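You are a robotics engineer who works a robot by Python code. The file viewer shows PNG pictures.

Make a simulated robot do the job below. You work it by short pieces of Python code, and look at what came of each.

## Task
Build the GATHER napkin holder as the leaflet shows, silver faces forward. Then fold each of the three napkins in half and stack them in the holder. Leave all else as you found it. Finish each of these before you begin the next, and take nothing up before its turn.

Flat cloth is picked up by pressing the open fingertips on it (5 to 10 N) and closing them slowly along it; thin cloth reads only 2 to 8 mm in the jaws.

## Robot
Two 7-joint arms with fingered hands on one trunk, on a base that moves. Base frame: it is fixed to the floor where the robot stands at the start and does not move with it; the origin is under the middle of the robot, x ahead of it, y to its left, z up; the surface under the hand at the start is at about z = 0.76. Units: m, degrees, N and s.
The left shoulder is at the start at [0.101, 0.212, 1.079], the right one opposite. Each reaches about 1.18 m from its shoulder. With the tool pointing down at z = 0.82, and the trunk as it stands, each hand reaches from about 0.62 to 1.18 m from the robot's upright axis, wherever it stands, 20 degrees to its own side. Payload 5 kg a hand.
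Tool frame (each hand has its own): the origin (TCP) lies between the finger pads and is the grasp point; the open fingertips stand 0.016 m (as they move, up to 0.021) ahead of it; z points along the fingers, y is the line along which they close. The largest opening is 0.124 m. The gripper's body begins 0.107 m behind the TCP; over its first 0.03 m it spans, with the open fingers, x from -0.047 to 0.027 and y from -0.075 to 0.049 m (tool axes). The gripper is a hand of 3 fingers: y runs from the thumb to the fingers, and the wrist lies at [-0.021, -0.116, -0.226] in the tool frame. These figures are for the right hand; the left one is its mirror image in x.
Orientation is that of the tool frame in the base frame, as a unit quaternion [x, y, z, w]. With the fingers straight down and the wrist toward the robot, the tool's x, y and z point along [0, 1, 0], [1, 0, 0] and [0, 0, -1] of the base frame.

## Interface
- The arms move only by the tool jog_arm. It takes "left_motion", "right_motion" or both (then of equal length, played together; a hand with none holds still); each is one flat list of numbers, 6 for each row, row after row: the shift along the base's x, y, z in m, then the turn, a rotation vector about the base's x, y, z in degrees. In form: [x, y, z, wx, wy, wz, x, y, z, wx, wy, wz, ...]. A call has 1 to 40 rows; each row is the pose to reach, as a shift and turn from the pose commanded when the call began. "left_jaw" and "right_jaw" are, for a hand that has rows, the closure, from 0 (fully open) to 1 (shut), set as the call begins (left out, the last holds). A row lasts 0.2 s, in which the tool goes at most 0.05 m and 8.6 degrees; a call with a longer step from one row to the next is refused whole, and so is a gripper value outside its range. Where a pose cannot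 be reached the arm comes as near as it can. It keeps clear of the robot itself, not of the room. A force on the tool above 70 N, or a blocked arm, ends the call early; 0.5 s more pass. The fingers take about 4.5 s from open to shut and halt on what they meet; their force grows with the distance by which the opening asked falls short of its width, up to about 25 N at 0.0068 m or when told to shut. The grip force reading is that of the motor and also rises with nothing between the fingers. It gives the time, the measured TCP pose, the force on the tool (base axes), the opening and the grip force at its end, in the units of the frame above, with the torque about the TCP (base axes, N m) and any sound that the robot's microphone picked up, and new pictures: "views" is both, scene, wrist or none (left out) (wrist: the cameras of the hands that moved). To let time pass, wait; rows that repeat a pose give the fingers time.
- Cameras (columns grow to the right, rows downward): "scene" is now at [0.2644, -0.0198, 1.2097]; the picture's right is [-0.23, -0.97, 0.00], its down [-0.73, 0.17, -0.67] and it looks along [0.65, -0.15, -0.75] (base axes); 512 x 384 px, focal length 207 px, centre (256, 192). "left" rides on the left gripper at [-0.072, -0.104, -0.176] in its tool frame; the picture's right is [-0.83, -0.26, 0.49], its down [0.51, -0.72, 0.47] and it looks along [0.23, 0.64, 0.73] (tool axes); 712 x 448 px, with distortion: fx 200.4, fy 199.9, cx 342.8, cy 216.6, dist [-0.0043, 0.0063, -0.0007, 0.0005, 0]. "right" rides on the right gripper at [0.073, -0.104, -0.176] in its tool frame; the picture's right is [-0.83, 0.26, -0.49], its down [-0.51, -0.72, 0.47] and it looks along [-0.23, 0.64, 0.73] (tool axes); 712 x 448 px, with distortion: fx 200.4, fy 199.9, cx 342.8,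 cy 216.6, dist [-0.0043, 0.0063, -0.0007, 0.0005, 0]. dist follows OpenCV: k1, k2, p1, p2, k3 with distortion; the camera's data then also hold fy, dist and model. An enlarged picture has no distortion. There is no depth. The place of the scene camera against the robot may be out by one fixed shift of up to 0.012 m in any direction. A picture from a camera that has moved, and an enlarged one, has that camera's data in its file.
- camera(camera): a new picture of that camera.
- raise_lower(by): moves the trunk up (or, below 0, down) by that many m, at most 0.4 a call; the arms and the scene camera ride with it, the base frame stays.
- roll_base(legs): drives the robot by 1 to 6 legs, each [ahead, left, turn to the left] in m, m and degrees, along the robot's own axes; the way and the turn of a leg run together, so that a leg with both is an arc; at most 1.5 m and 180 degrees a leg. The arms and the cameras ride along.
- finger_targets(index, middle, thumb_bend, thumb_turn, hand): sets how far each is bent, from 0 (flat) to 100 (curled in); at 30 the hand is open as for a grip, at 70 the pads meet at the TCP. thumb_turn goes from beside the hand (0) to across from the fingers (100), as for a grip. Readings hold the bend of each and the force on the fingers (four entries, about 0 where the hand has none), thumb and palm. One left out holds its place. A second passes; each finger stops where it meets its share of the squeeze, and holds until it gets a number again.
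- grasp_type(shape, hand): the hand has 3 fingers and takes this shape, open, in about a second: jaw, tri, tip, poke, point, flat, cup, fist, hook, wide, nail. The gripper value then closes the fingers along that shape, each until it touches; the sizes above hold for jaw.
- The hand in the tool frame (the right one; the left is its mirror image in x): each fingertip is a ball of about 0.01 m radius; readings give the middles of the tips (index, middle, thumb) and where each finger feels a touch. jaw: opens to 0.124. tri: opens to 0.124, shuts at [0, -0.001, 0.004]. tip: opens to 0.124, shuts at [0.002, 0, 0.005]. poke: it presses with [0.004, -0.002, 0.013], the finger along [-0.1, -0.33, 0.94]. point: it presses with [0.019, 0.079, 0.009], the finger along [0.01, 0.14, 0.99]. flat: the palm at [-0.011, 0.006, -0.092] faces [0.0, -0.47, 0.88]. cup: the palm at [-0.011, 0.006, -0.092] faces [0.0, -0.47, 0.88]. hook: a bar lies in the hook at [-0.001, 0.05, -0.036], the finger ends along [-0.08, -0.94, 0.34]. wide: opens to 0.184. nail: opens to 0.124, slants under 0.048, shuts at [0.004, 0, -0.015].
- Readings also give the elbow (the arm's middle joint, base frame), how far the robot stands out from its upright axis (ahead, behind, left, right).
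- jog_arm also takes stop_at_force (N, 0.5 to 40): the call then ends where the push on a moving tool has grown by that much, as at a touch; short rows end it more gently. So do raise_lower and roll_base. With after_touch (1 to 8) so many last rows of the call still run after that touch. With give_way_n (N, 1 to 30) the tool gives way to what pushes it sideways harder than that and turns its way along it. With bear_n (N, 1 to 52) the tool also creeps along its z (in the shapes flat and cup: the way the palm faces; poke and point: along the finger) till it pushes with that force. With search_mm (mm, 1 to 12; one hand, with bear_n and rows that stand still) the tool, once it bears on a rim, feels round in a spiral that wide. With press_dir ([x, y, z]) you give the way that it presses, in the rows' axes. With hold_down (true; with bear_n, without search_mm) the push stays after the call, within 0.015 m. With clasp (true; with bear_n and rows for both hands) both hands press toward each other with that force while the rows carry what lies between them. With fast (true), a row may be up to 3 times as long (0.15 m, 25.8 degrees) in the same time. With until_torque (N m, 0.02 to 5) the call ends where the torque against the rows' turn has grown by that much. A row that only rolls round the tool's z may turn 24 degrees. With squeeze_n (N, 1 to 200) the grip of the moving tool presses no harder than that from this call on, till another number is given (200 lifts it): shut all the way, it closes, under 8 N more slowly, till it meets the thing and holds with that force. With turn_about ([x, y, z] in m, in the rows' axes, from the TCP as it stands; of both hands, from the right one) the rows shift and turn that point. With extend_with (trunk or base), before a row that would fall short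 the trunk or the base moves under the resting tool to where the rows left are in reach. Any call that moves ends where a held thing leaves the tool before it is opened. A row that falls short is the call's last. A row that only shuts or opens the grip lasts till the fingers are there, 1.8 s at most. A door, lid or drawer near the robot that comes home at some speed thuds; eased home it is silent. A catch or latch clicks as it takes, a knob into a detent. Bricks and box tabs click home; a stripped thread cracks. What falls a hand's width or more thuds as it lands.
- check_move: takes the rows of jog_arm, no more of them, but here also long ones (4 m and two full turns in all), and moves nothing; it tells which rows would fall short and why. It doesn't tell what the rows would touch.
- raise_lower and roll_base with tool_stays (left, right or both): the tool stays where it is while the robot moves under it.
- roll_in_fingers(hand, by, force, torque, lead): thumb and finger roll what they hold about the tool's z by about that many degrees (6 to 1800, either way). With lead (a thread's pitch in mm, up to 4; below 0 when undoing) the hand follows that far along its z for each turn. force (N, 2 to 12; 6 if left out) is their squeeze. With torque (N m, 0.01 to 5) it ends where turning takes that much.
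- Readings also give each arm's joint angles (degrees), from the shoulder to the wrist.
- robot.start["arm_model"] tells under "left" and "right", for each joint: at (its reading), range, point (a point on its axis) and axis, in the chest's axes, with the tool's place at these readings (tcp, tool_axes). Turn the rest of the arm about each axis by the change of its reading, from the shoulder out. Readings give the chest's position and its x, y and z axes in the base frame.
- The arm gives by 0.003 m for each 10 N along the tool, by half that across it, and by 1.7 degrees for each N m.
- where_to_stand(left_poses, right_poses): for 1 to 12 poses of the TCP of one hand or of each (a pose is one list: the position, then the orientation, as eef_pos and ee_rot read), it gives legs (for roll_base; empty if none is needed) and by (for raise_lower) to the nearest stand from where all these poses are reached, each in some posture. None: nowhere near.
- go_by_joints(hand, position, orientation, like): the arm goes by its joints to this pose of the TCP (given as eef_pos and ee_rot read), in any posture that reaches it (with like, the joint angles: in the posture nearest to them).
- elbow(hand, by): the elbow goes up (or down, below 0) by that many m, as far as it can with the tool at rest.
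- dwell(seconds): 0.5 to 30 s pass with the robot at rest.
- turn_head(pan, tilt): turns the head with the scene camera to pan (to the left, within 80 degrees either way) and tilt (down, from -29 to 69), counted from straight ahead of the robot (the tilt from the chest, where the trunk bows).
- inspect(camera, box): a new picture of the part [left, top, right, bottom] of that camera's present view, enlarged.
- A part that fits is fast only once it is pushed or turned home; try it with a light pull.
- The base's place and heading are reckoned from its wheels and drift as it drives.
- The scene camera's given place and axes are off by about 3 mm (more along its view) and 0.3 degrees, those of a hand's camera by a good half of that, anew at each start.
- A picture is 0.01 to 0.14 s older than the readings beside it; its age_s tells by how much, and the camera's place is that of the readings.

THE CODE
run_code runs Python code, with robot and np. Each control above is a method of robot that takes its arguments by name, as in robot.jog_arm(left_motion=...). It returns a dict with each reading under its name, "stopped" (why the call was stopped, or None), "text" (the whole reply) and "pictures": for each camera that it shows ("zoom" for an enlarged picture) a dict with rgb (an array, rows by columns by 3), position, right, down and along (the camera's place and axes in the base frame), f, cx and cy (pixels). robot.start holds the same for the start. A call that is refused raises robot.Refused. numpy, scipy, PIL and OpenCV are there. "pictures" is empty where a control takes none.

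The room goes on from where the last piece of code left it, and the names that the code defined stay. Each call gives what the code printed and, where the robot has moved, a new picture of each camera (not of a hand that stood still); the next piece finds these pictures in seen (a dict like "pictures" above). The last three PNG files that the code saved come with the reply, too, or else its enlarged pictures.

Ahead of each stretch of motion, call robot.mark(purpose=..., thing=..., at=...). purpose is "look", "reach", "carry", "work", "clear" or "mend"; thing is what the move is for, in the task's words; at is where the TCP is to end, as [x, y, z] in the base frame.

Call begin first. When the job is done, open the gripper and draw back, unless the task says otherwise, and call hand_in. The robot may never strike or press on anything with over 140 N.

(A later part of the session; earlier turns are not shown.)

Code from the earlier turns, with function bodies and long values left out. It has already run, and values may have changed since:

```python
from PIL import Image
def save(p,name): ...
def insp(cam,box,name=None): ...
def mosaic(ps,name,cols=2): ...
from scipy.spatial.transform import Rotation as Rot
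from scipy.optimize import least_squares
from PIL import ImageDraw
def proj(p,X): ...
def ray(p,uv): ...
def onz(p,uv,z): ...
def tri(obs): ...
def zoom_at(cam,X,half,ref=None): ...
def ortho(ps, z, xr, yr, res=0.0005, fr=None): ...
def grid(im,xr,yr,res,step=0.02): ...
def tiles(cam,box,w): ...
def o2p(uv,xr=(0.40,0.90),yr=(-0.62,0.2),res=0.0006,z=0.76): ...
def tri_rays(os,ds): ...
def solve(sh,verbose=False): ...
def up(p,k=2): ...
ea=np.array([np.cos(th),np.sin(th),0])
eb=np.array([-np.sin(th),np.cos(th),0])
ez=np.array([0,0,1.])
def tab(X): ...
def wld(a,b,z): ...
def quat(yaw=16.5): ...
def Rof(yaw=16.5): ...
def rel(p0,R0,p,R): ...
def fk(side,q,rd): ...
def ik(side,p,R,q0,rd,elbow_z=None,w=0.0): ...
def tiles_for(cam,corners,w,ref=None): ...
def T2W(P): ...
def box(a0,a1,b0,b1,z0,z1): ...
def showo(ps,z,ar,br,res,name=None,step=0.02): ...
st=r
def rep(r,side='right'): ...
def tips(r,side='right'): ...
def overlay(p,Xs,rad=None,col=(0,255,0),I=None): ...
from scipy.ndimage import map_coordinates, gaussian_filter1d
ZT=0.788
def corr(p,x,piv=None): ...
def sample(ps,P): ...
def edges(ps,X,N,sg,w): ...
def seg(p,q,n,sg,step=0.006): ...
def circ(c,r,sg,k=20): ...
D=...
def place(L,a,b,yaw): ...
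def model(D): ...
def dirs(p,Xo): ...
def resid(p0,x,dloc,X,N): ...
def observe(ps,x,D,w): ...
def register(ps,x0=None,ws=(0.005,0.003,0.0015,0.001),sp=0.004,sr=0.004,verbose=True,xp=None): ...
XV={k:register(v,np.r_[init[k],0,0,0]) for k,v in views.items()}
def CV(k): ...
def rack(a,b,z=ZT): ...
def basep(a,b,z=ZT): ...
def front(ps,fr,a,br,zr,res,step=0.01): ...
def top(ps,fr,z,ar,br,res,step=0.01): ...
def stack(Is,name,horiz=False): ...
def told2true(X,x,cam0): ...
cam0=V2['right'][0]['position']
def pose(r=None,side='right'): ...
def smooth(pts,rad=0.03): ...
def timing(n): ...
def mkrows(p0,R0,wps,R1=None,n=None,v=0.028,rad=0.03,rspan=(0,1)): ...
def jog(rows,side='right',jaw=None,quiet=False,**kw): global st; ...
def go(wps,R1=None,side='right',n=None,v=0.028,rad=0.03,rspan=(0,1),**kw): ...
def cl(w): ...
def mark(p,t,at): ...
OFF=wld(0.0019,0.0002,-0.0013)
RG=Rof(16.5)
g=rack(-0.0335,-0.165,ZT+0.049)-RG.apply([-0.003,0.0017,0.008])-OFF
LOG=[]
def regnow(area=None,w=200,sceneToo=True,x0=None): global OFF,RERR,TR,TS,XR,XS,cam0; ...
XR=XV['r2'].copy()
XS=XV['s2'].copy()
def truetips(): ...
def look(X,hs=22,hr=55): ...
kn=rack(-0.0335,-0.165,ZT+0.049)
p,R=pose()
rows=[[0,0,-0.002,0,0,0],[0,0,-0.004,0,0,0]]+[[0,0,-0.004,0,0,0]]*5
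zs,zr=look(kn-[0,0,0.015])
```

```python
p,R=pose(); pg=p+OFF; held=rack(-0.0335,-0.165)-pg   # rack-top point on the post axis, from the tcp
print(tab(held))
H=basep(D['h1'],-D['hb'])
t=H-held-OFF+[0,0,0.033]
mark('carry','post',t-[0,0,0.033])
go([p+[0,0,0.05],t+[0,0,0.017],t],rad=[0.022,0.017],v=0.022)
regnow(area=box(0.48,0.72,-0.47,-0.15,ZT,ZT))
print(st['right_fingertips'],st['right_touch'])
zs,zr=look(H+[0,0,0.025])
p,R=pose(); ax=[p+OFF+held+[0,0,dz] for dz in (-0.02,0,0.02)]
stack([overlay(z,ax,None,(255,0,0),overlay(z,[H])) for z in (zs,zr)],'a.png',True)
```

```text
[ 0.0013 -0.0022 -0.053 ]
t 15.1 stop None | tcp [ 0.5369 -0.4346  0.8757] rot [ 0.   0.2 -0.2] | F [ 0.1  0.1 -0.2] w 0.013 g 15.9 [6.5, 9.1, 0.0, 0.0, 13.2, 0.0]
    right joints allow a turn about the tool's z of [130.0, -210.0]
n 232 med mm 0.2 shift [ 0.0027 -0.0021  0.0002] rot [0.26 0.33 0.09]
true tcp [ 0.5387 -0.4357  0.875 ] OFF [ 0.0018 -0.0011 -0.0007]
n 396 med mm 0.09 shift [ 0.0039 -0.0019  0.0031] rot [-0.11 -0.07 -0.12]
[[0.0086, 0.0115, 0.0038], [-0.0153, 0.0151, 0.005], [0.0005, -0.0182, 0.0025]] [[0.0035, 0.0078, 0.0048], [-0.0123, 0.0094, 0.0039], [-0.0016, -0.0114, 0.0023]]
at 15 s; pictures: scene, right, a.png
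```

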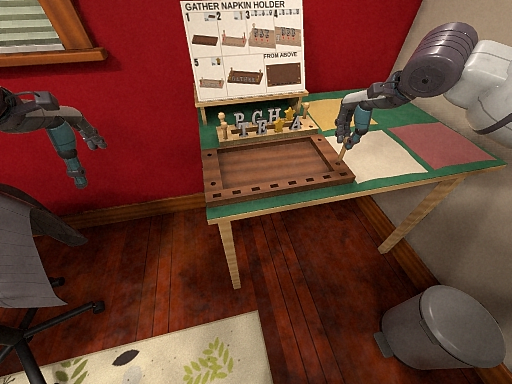

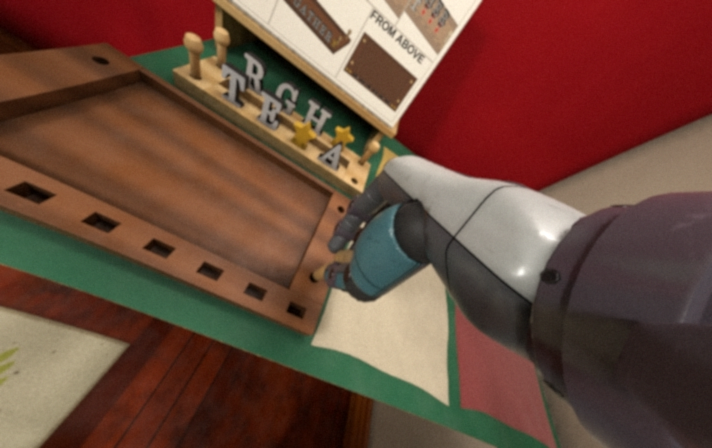

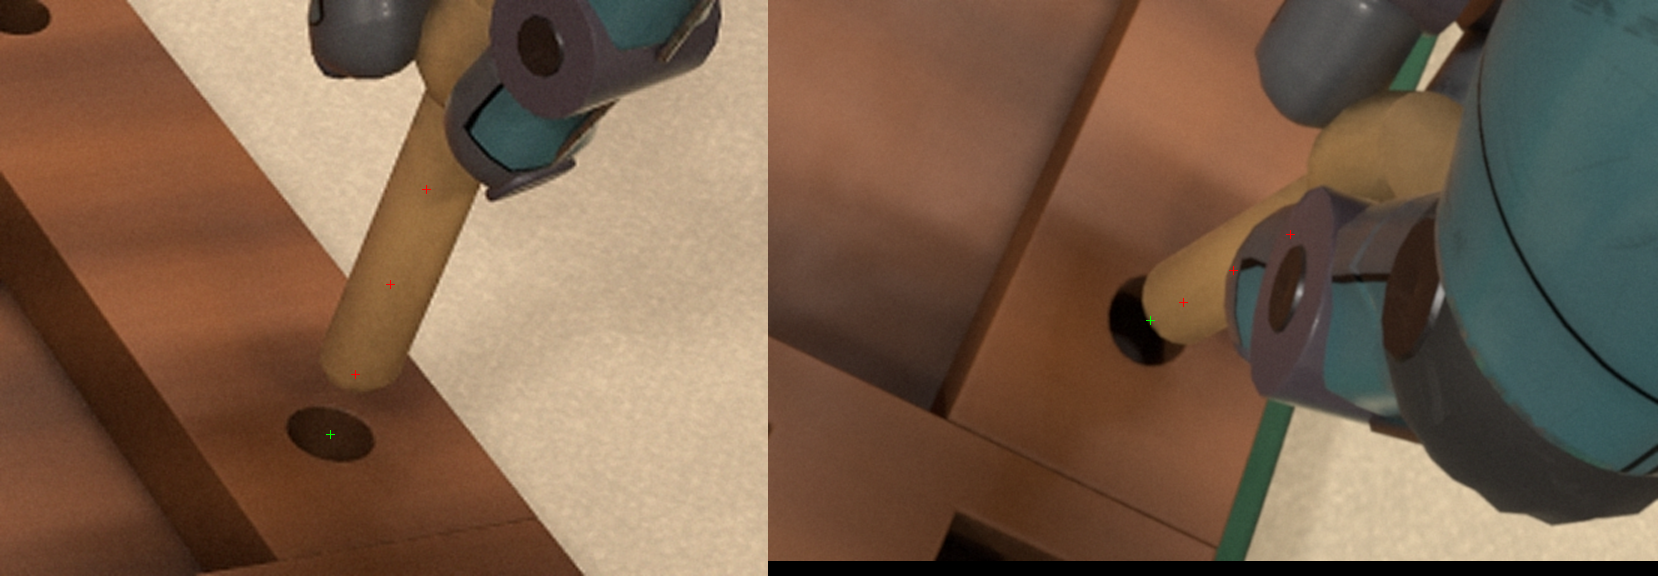

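```python
def img_edges(p,UV,NV,w):
    s=np.arange(-w-5,w+5.01,0.5); T=np.c_[-NV[:,1],NV[:,0]]; t=np.linspace(-2,2,5)
    P=UV[:,None,None,:]+s[None,:,None,None]*NV[:,None,None,:]+t[None,None,:,None]*T[:,None,None,:]
    im=np.sqrt(np.asarray(p['rgb'],float))
    I=np.stack([map_coordinates(im[...,c],[P[...,1]-0.5,P[...,0]-0.5],order=1,mode='nearest') for c in range(3)],-1).mean(2)
    g=np.linalg.norm(gaussian_filter1d(I,2.5,axis=1,order=1),axis=2); g[:,:10]=0; g[:,-10:]=0
    k=g.argmax(1); H,W=im.shape[:2]
    ok=(g.max(1)>0.05)&(k>10)&(k<len(s)-11)&(UV[:,0]>5)&(UV[:,0]<W-5)&(UV[:,1]>5)&(UV[:,1]<H-5)
    return UV+s[k][:,None]*NV,ok
def cylsil(p,v,r=0.007,hs=np.linspace(0.004,0.052,25)):
    B=v[:3]; ax=ez+v[3]*ea+v[4]*eb; ax/=np.linalg.norm(ax); UV=[];NV=[]
    n=np.cross(B-p['position'],ax); n/=np.linalg.norm(n)
    for sg in (1,-1):
        X=B+hs[:,None]*ax+sg*r*n; uv=proj(p,X); tt=proj(p,X+0.001*ax)-uv; tt/=np.linalg.norm(tt,axis=1)[:,None]
        UV.append(uv); NV.append(np.c_[-tt[:,1],tt[:,0]])
    return np.concatenate(UV),np.concatenate(NV)
def unoccl(p,UV,rad=0.0):
    return np.ones(len(UV),bool)
def fitpost(ims,B0,t0=(0,0),ws=(14,7,4)):
    v=np.r_[B0,t0]
    for w in ws:
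        ob=[img_edges(p,*cylsil(p,v),w) for p in ims]
        def f(u):
            vv=np.r_[u[0],u[1],B0[2],u[2],u[3]]; out=[]
            for p,(E,ok) in zip(ims,ob):
                UV,NV=cylsil(p,vv); out.append((((E-UV)*NV).sum(1))[ok])
            return np.concatenate(out+[u[2:]/0.2])
        u=least_squares(f,np.r_[v[:2],v[3:]],loss='cauchy',x_scale=[.001,.001,.02,.02]).x; v=np.r_[u[0],u[1],B0[2],u[2],u[3]]
    Is=[]
    for p,(E,ok) in zip(ims,ob):
        I=Image.fromarray(np.asarray(p['rgb']).astype(np.uint8)); d=ImageDraw.Draw(I); UV,NV=cylsil(p,v)
        for a in UV: d.point(tuple(a),fill=(0,255,255)); d.ellipse([a[0]-1,a[1]-1,a[0]+1,a[1]+1],fill=(0,255,255))
        t=np.linspace(0,2*np.pi,40); ax=ez+v[3]*ea+v[4]*eb
        for r_,h in ((0.007,0.003),(0.0055,0)): d.line([tuple(x) for x in proj(p,v[:3]+h*ax+r_*(np.outer(np.cos(t),ea)+np.outer(np.sin(t),eb)))],fill=(255,0,0))
        Is.append(I)
    return v,Is
B0=p+OFF+held+[0,0,-0.020]
v,Is=fitpost([zs,zr],B0)
print('bottom-hole',tab(v[:3]-H),'tilt deg (top toward a,b)',np.degrees(v[3:]).round(2))
stack([overlay(z,[H],I=I) for z,I in zip((zs,zr),Is)],'a.png',True)
stack([top([corr(t_,XR) for t_ in TR],basep,0,(-0.03,0.07),(-0.225,0.0),0.00015)],'b.png')
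```

```text
bottom-hole [-0.0021  0.0017  0.0141] tilt deg (top toward a,b) [ 1.12 -2.81]
at 15 s; pictures: a.png, b.png
```

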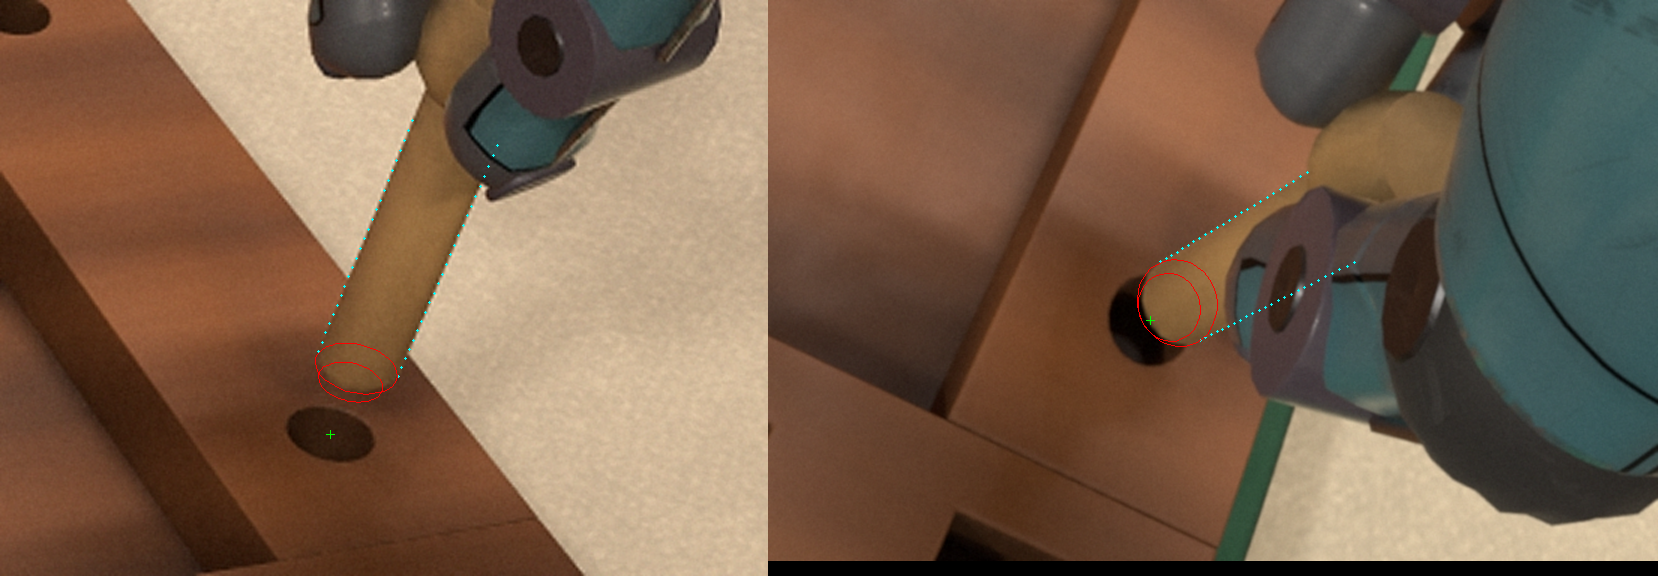

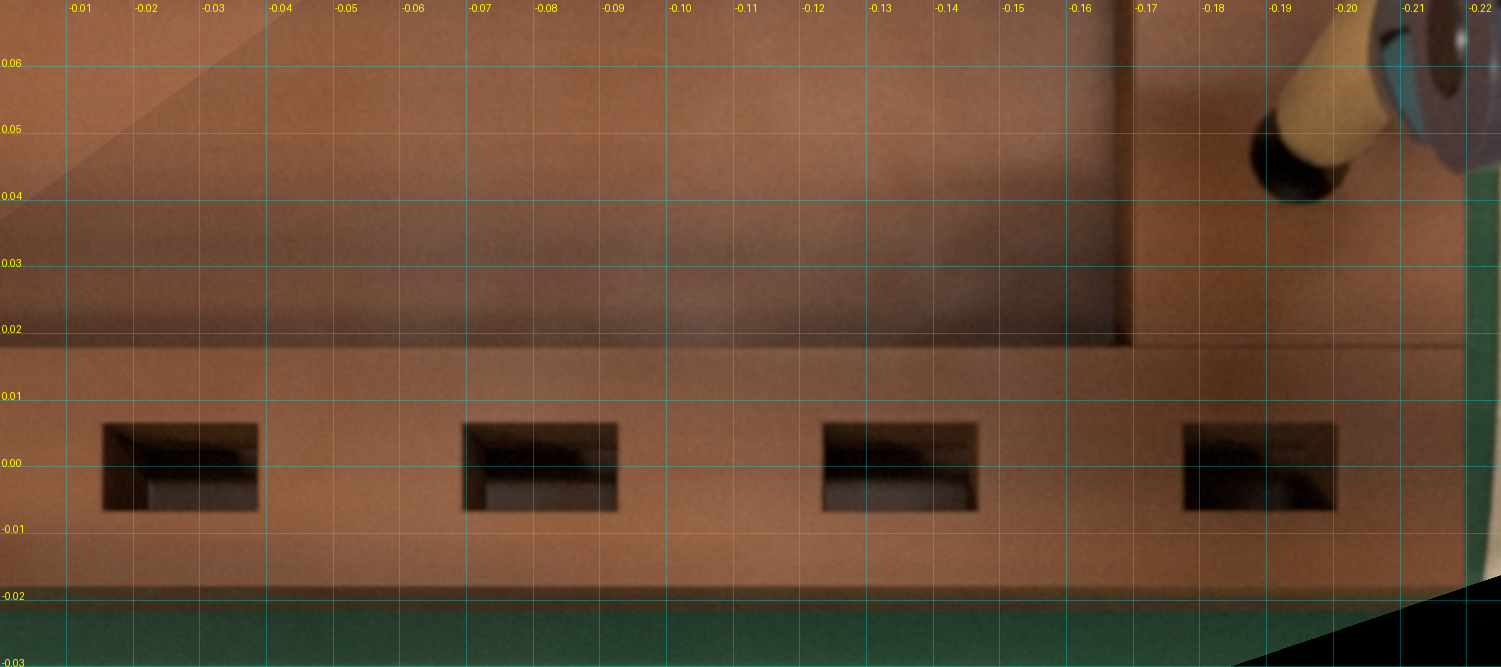

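```python
from scipy.spatial import ConvexHull
def hullpts(uv,step=7):
    h=uv[ConvexHull(uv).vertices]; h=np.r_[h,h[:1]]; s=np.r_[0,np.cumsum(np.linalg.norm(np.diff(h,axis=0),axis=1))]
    t=np.arange(0,s[-1],step); f=lambda t:np.stack([np.interp(t%s[-1],s,h[:,k]) for k in range(2)],1)
    P=f(t); T=f(t+1.5)-f(t-1.5); T/=np.linalg.norm(T,axis=1)[:,None]; return P,np.c_[T[:,1],-T[:,0]]
def hulldist(uv,E):
    eq=ConvexHull(uv).equations; return (E@eq[:,:2].T+eq[:,2]).max(1)
PM=dict(r=0.0069,rb=0.0055,ch=0.002,L=0.067,kr=0.01175)
def postgeo(v):
    ax=ez+v[3]*ea+v[4]*eb; ax/=np.linalg.norm(ax); e1=np.cross(eb,ax); e1/=np.linalg.norm(e1); e2=np.cross(ax,e1)
    t=np.linspace(0,2*np.pi,48,endpoint=False); C=np.outer(np.cos(t),e1)+np.outer(np.sin(t),e2)
    ring=lambda r,h:v[:3]+h*ax+r*C
    L=PM['L']
    return [np.r_[ring(PM['rb'],0),ring(PM['r'],PM['ch']),ring(PM['r'],L-0.01)],np.r_[ring(0.008,L-0.010),ring(0.0105,L-0.0055),ring(PM['kr'],L),ring(0.0108,L+0.005),ring(0.009,L+0.010)]]
def colat(p,UV):
    im=np.asarray(p['rgb'],float); return np.stack([map_coordinates(gaussian_filter1d(im[...,c],1.5),[UV[:,1],UV[:,0]],order=1,mode='nearest') for c in range(3)],1)
def woody(c): return (c[:,1]/c[:,0]>0.64)&(c[:,1]/c[:,0]<0.86)&(c[:,2]/c[:,0]<0.56)
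def fingery(c): return (c[:,2]/c[:,0]>0.8)&(c.sum(1)>90)&(c.sum(1)<480)
def fitpost(ims,v,ws=(14,8,5,4),zs_=0.002):
    v=np.array(v,float); v0=v.copy()
    for w in ws:
        ob=[]
        for p in ims:
            G=[proj(p,g) for g in postgeo(v)]; o=[]
            for i,g in enumerate(G):
                UV,NV=hullpts(g); E,ok=img_edges(p,UV,NV,w)
                ok&=(hulldist(G[1-i],UV)>4)&woody(colat(p,E-5*NV))&~woody(colat(p,E+5*NV))&~fingery(colat(p,E+5*NV)); o.append(E[ok])
            ob.append(o)
        def f(u):
            out=[hulldist(proj(p,g),E)*(1 if i==0 else 0.5) for p,o in zip(ims,ob) for i,(g,E) in enumerate(zip(postgeo(u),o))]
            return np.concatenate(out+[u[3:]/0.2,[(u[2]-v0[2])/zs_]])
        v=least_squares(f,v,loss='soft_l1' if w>6 else 'cauchy',x_scale=[.001,.001,.001,.02,.02],diff_step=None).x
    Is=[]
    for p,o in zip(ims,ob):
        I=Image.fromarray(np.asarray(p['rgb']).astype(np.uint8)); d=ImageDraw.Draw(I)
        for g,E in zip(postgeo(v),o):
            uv=proj(p,g); h=uv[ConvexHull(uv).vertices]; d.line([tuple(x) for x in np.r_[h,h[:1]]],fill=(0,255,255))
            for a in E: d.ellipse([a[0]-1.5,a[1]-1.5,a[0]+1.5,a[1]+1.5],fill=(255,0,0))
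        Is.append(I)
    print('fit rms px',np.round(np.median(abs(f(v))),2))
    return v,Is
zs,zr=look(H+[0,0,0.045],hs=26,hr=55)
v,Is=fitpost([zs,zr],np.r_[v[:3]+[0,0,0.002],v[3:]])
print('bottom-hole',tab(v[:3]-H),'tilt deg (top toward a,b)',np.degrees(v[3:]).round(2))
p,R=pose(); ax=ez+v[3]*ea+v[4]*eb
print('knob in tool',(RERR*R).inv().apply(v[:3]+PM['L']*ax-p-OFF).round(4))
stack([overlay(z,[H],I=I) for z,I in zip((zs,zr),Is)],'a.png',True)
```

```text
fit rms px 0.53
bottom-hole [-0.0022  0.0018  0.0165] tilt deg (top toward a,b) [ 1.18 -2.89]
knob in tool [-0.0037  0.0008  0.0035]
at 15 s; pictures: a.png
```

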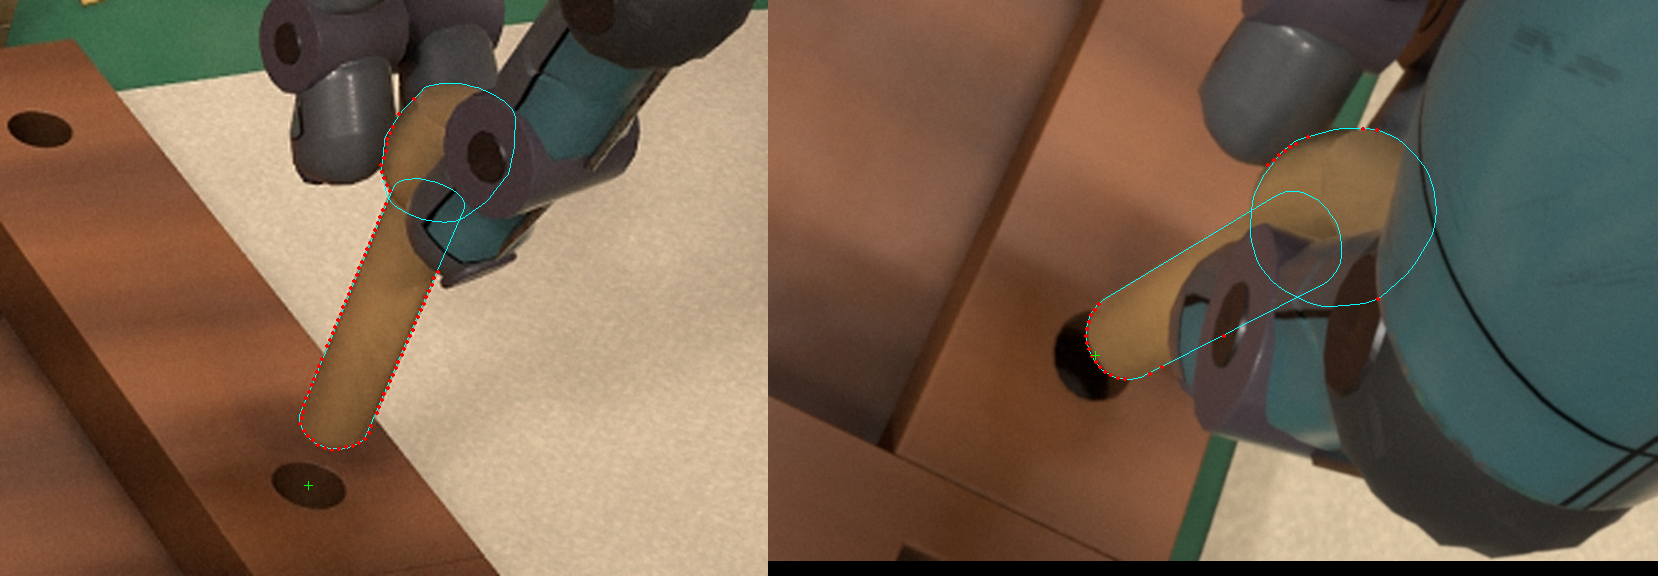

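```python
def align_rows(B,Rc,Ht,h_above=0.003,depth=0.014,n=4,dz=0.0025):
    # B: part's bottom (true frame), Rc: turn that rights it, Ht: hole's middle at the top face
    p,R=pose(); tcp=p+OFF; rv=np.degrees(Rc.as_rotvec()); rows=[]
    d=(Ht+[0,0,h_above]-Rc.apply(B-tcp))-tcp
    for u in timing(n):
        ul=min(1,u*1.35); rows.append(np.r_[d[:2]*ul,d[2]*u,rv*ul])
    k=int(np.ceil((h_above+depth)/dz))
    for i in range(1,k+1): rows.append(np.r_[d[:2],d[2]-(h_above+depth)*i/k,rv])
    return np.array(rows),p+d-[0,0,h_above]
ax=ez+v[3]*ea+v[4]*eb; ax/=np.linalg.norm(ax); Rc=Rot.from_rotvec(np.cross(ax,ez))
rows,ptouch=align_rows(v[:3],Rc,H)
mark('carry','post',ptouch-[0,0,0.018])
jog(rows,stop_at_force=5)
print('depth',ptouch[2]-pose()[0][2]); print(st['right_fingertips'],st['right_touch'])
zs,zr=look(H+[0,0,0.03],hs=26,hr=55); stack([zs['rgb'],zr['rgb']],'a.png',True)
```

```text
t 17.7 stop None | tcp [ 0.5374 -0.4329  0.8448] rot [-2.9 -0.9  0. ] | F [0.  0.  0.1] w 0.013 g 20.1 [10.4, 15.0, 0.0, 0.0, 17.8, 0.0]
    right joints allow a turn about the tool's z of [120.0, -210.0]
depth 0.01427635504705449
[[0.0086, 0.0115, 0.0038], [-0.015, 0.016, 0.0052], [0.0005, -0.0182, 0.0025]] [[0.0038, 0.0087, 0.0033], [-0.0118, 0.0107, 0.0032], [-0.0022, -0.011, 0.0032]]
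at 18 s; pictures: scene, right, a.png
```

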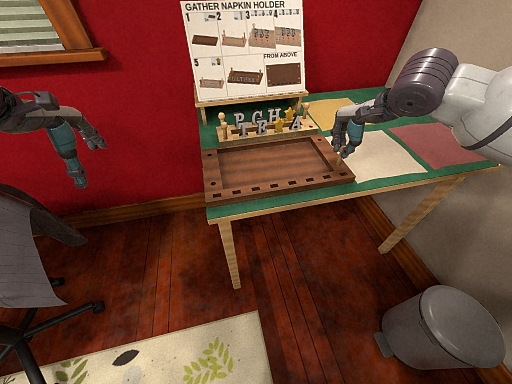

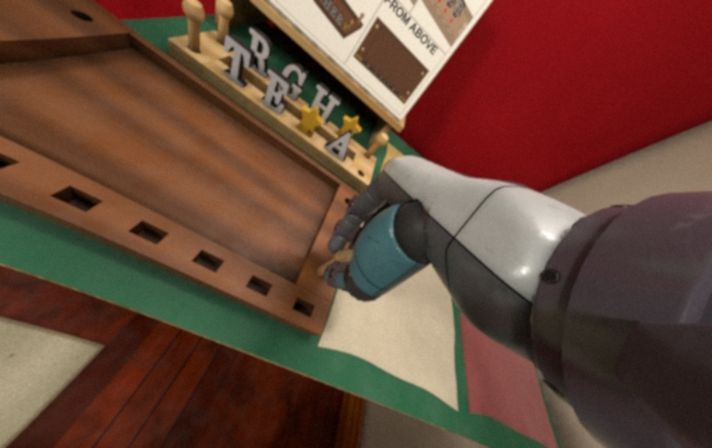

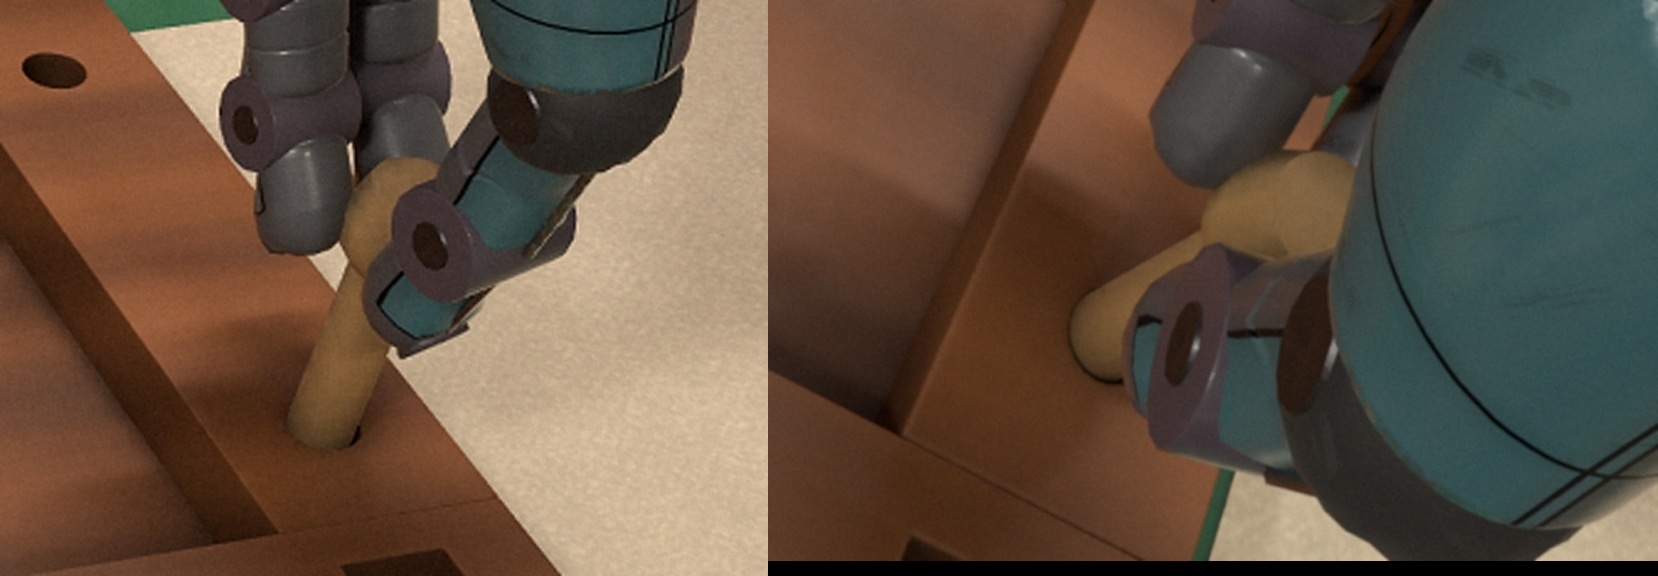

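```python
mark('work','post',ptouch-[0,0,0.02])
jog(np.zeros((8,6)),bear_n=15,press_dir=[0,0,-1])
print('depth',ptouch[2]-pose()[0][2]); print(st['text'])
zs,zr=look(H+[0,0,0.03],hs=26,hr=55); stack([zs['rgb'],zr['rgb']],'a.png',True)
```

```text
t 19.5 stop None | tcp [ 0.5379 -0.4322  0.8387] rot [-3.  -1.4  0.2] | F [ 0.6  0.6 13.1] w 0.0135 g 20.0 [8.2, 15.2, 0.0, 0.0, 18.3, 0.0]
    right joints allow a turn about the tool's z of [120.0, -210.0]
depth 0.020376355047054484
clock: 19.5
left_eef_pos: [0.4844, 0.3838, 0.8868]
left_ee_rot: [0.597, 0.802, -0.002, -0.002]
left_force: [0.1, 0.1, 0.0]
left_mean force: [0.16, 0.08, 0.05]
left_ft_torque: [-0.02, 0.01, -0.01]
left_width: 0.1237
left_gripper_force: 0.0
left_shape: jaw
left_bend: [30.0, 30.0, 30.0, 97.0]
left_finger forces: [0.1, 0.0, 0.0, 0.0, 0.0, 0.1]
left_fingertips: [[-0.0086, 0.0713, 0.0041], [0.0159, 0.0724, 0.0055], [0.0005, -0.0711, 0.0015]]
left_joint angles: [81.3, 48.9, -27.0, 119.9, 47.3, -98.2, 39.9]
left_elbow: [0.044, 0.547, 0.87]
right_eef_pos: [0.6385, -0.2616, 0.8387]
right_ee_rot: [0.597, 0.802, -0.006, 0.028]
right_force: [0.4, 0.7, 13.1]
right_mean force: [0.7, 0.49, 11.36]
right_ft_torque: [-0.07, 0.0, 0.07]
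right_width: 0.0135
right_gripper_force: 20.0
right_shape: jaw
right_bend: [70.0, 67.0, 65.0, 100.0]
right_finger forces: [8.2, 15.2, 0.0, 0.0, 18.3, 0.0]
right_fingertips: [[0.009, 0.0112, 0.004], [-0.0172, 0.0146, 0.0041], [0.0005, -0.0182, 0.0025]]
right_touch: [[0.003, 0.0063, 0.0023], [-0.0136, 0.0088, 0.0037], [-0.0021, -0.01, 0.0028]]
right_joint angles: [92.9, 76.4, -54.9, 122.4, 55.9, -70.2, 46.0]
right_elbow: [0.275, -0.6679, 1.019]
right joints allow a turn about the tool's z of: [120.0, -210.0]
trunk travel left (down, up): [-0.267, 0.296]
robot x, y, heading: [-0.1356, -0.0918, 16.1]
stands out: [0.82, 0.3, 0.66, 0.76]
chest position: [-0.0558, -0.067, 1.0916]
chest axes: [[0.7713, 0.2288, -0.5939], [-0.2848, 0.9586, -0.0006], [0.5692, 0.1696, 0.8045]]
head pan, tilt: [-13.2, 48.2]
at 20 s; pictures: scene, right, a.png
```

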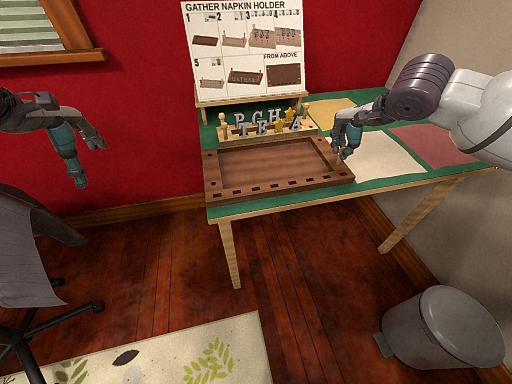

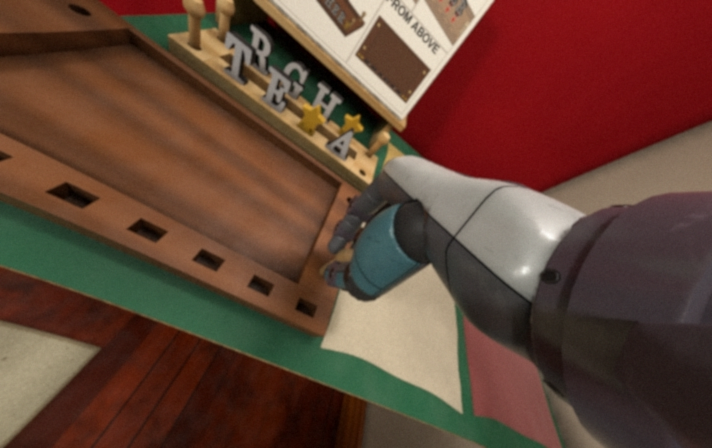

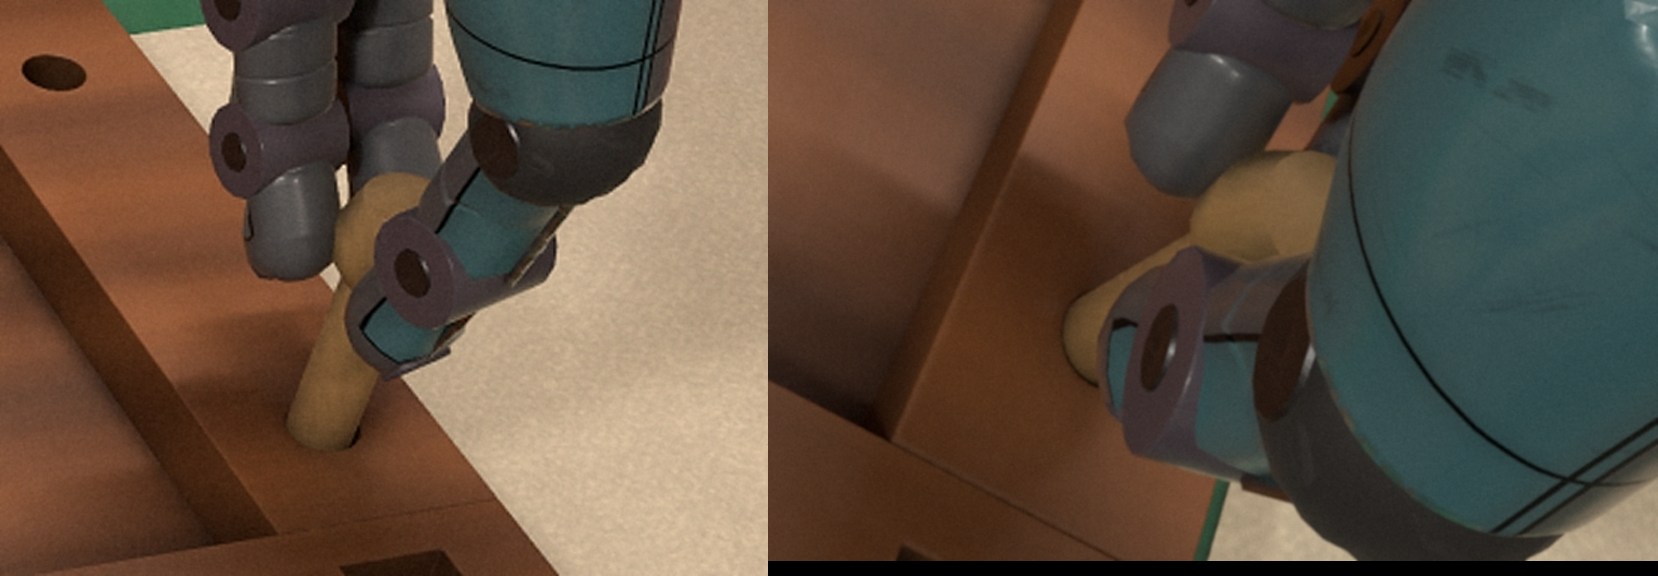

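```python
r=robot.camera(camera='right'); print(r.keys())
regnow(area=box(0.48,0.72,-0.47,-0.15,ZT,ZT))
zs,zr=look(H+[0,0,0.035],hs=26,hr=55)
v2,Is=fitpost([zs,zr],np.r_[H-[0,0,0.018],0,0],ws=(10,6,4),zs_=0.01)
print('bottom-hole',tab(v2[:3]-H),'tilt',np.degrees(v2[3:]).round(2), 'knob',tab(v2[:3]+PM['L']*(ez+v2[3]*ea+v2[4]*eb)-H))
stack(Is,'a.png',True)
```

```text
dict_keys(['stopped', 'text', 'taken', 'pictures'])
n 200 med mm 0.2 shift [ 0.0028 -0.0024  0.0006] rot [0.3  0.41 0.06]
true tcp [ 0.5396 -0.4336  0.8382] OFF [ 0.0017 -0.0014 -0.0005]
n 377 med mm 0.1 shift [ 0.0041 -0.0018  0.0032] rot [-0.11 -0.05 -0.13]
fit rms px 0.43
bottom-hole [-0.0028  0.003  -0.0161] tilt [ 1.3  -1.53] knob [-0.0013  0.0012  0.0509]
at 20 s; pictures: a.png
```

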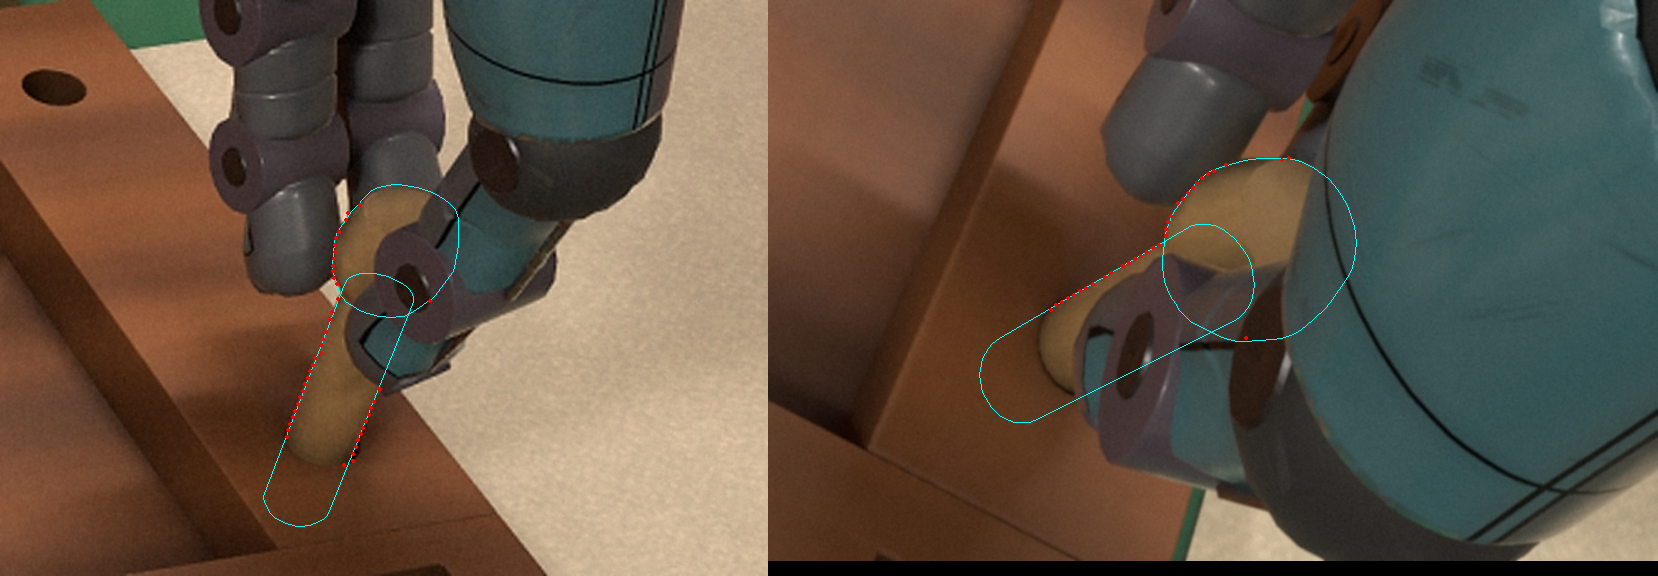

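```python
mark('work','post',pose()[0])
st=robot.dwell(seconds=0.5); rep(st); print(st['right_mean force'])
```

```text
t 20.0 stop None | tcp [ 0.5379 -0.4324  0.8385] rot [-3.  -1.4  0.2] | F [ 0.4  1.1 11.5] w 0.0132 g 20.0 [8.3, 15.4, 0.0, 0.1, 18.4, 0.1]
[0.35, 0.84, 12.25]
at 20 s; pictures: scene
```

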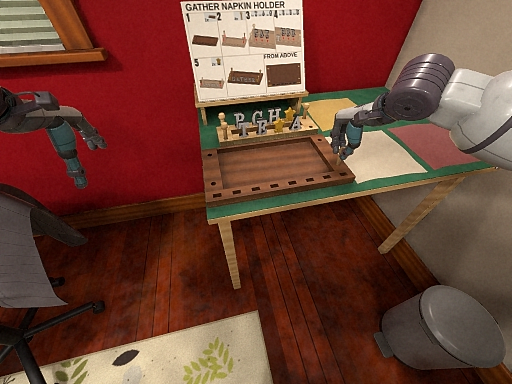

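```python
jog([[0,0,z,0,0,0] for z in (0.002,0.004,0.0055,0.0065,0.0065,0.0065)])
print('depth',ptouch[2]-pose()[0][2],st.get('right_mean force'))
zs2,zr2=look(H+[0,0,0.035],hs=26,hr=55); stack([np.concatenate([zs['rgb'],zs2['rgb']],1)],'a.png')
```

```text
t 21.3 stop None | tcp [ 0.5373 -0.4326  0.839 ] rot [-2.9 -1.   0. ] | F [ 0.1 -0.   0.4] w 0.013 g 20.1 [9.0, 17.1, 0.0, 0.0, 18.3, 0.0]
    right joints allow a turn about the tool's z of [120.0, -210.0]
depth 0.020076355047054517 [0.23, 0.06, 0.58]
at 21 s; pictures: scene, a.png
```

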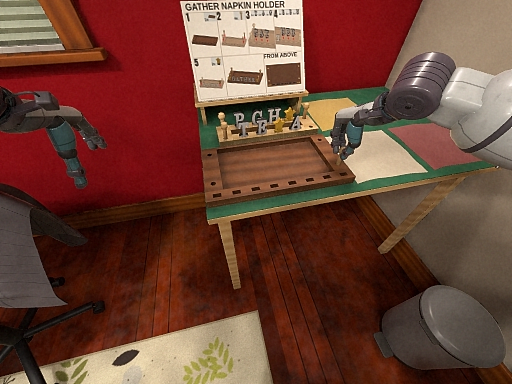

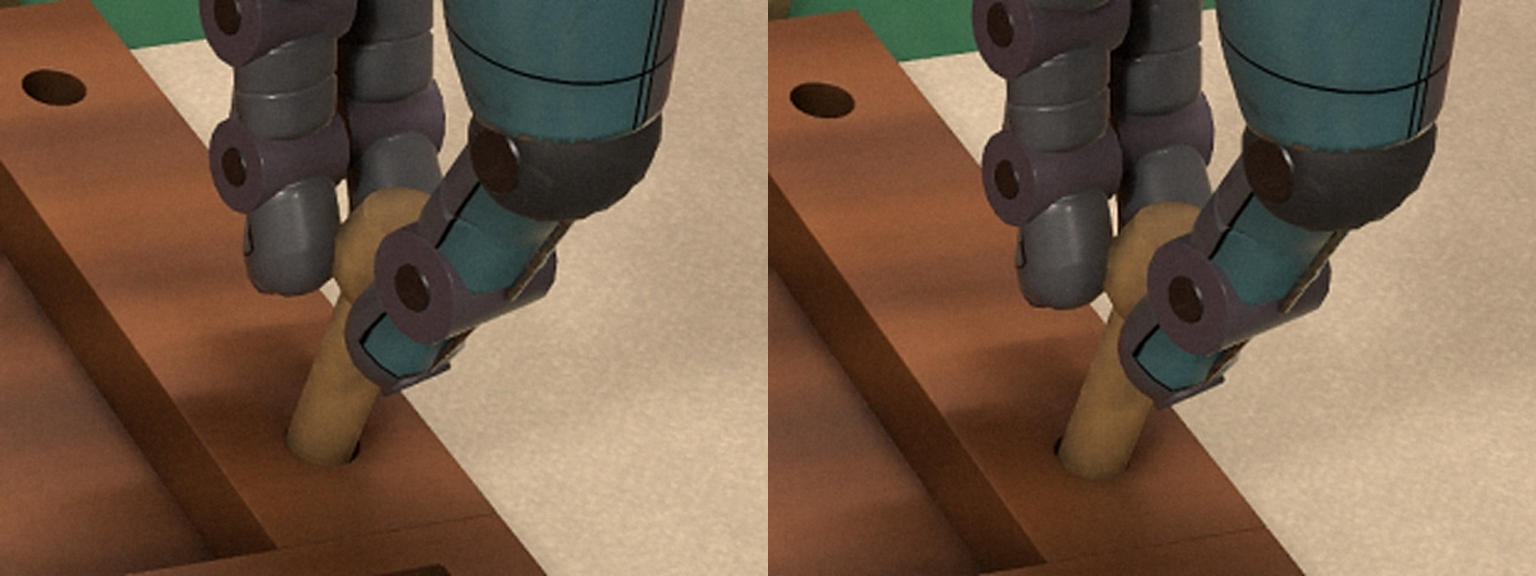

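```python
jog([[0,0,z,0,0,0] for z in (0.001,0.002,0.002,0.002)])
print('depth',ptouch[2]-pose()[0][2],st.get('right_mean force'))
zs3,zr3=look(H+[0,0,0.035],hs=26,hr=55); stack([np.concatenate([zs2['rgb'],zs3['rgb']],1)],'a.png')
```

```text
t 22.2 stop None | tcp [ 0.5373 -0.4323  0.8405] rot [-2.9 -1.   0. ] | F [ 0.3 -0.1 -0.2] w 0.013 g 20.1 [8.8, 17.0, 0.0, 0.0, 18.2, 0.0]
    right joints allow a turn about the tool's z of [120.0, -210.0]
depth 0.01857635504705446 [0.16, 0.0, -0.09]
at 22 s; pictures: scene, a.png
```

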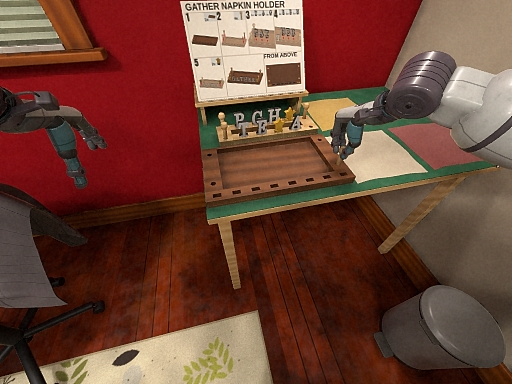

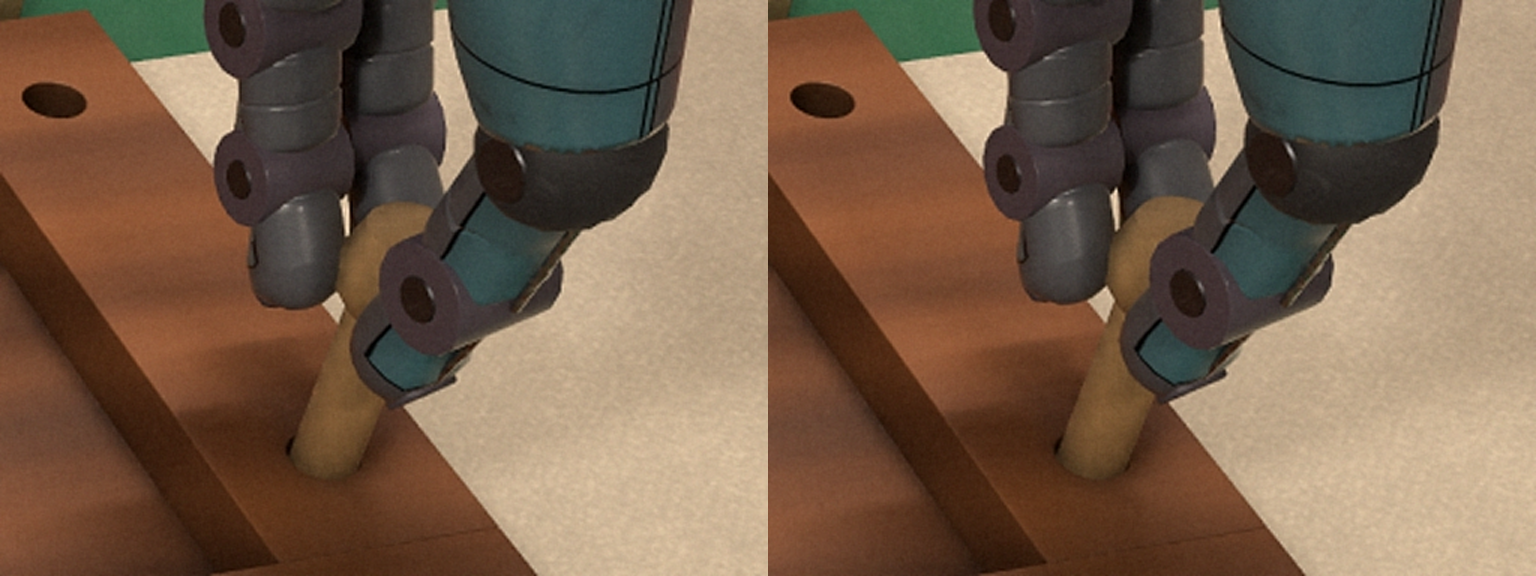

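```python
def boost(p,g=0.5): return (255*(np.asarray(p['rgb'],float)/255)**g).astype(np.uint8)
ims=[zoom_at('right',basep(0,(3.5-i)*D['sp']),35) for i in (3,5,6)]+[zoom_at('right',basep(D['h2'],-D['hb']),30)]
mosaic([{'rgb':boost(i)} for i in ims],'a.png')
ims=[zoom_at('left',basep(D['h1'],D['hb']),30),zoom_at('left',basep(0,3.5*D['sp']),40),zoom_at('right',rack(-0.0335,-0.165),30),zoom_at('left',basep(D['h2'],D['hb']),30)]
mosaic([{'rgb':boost(i)} for i in ims],'b.png')
```

```text
at 22 s; pictures: a.png, b.png
```

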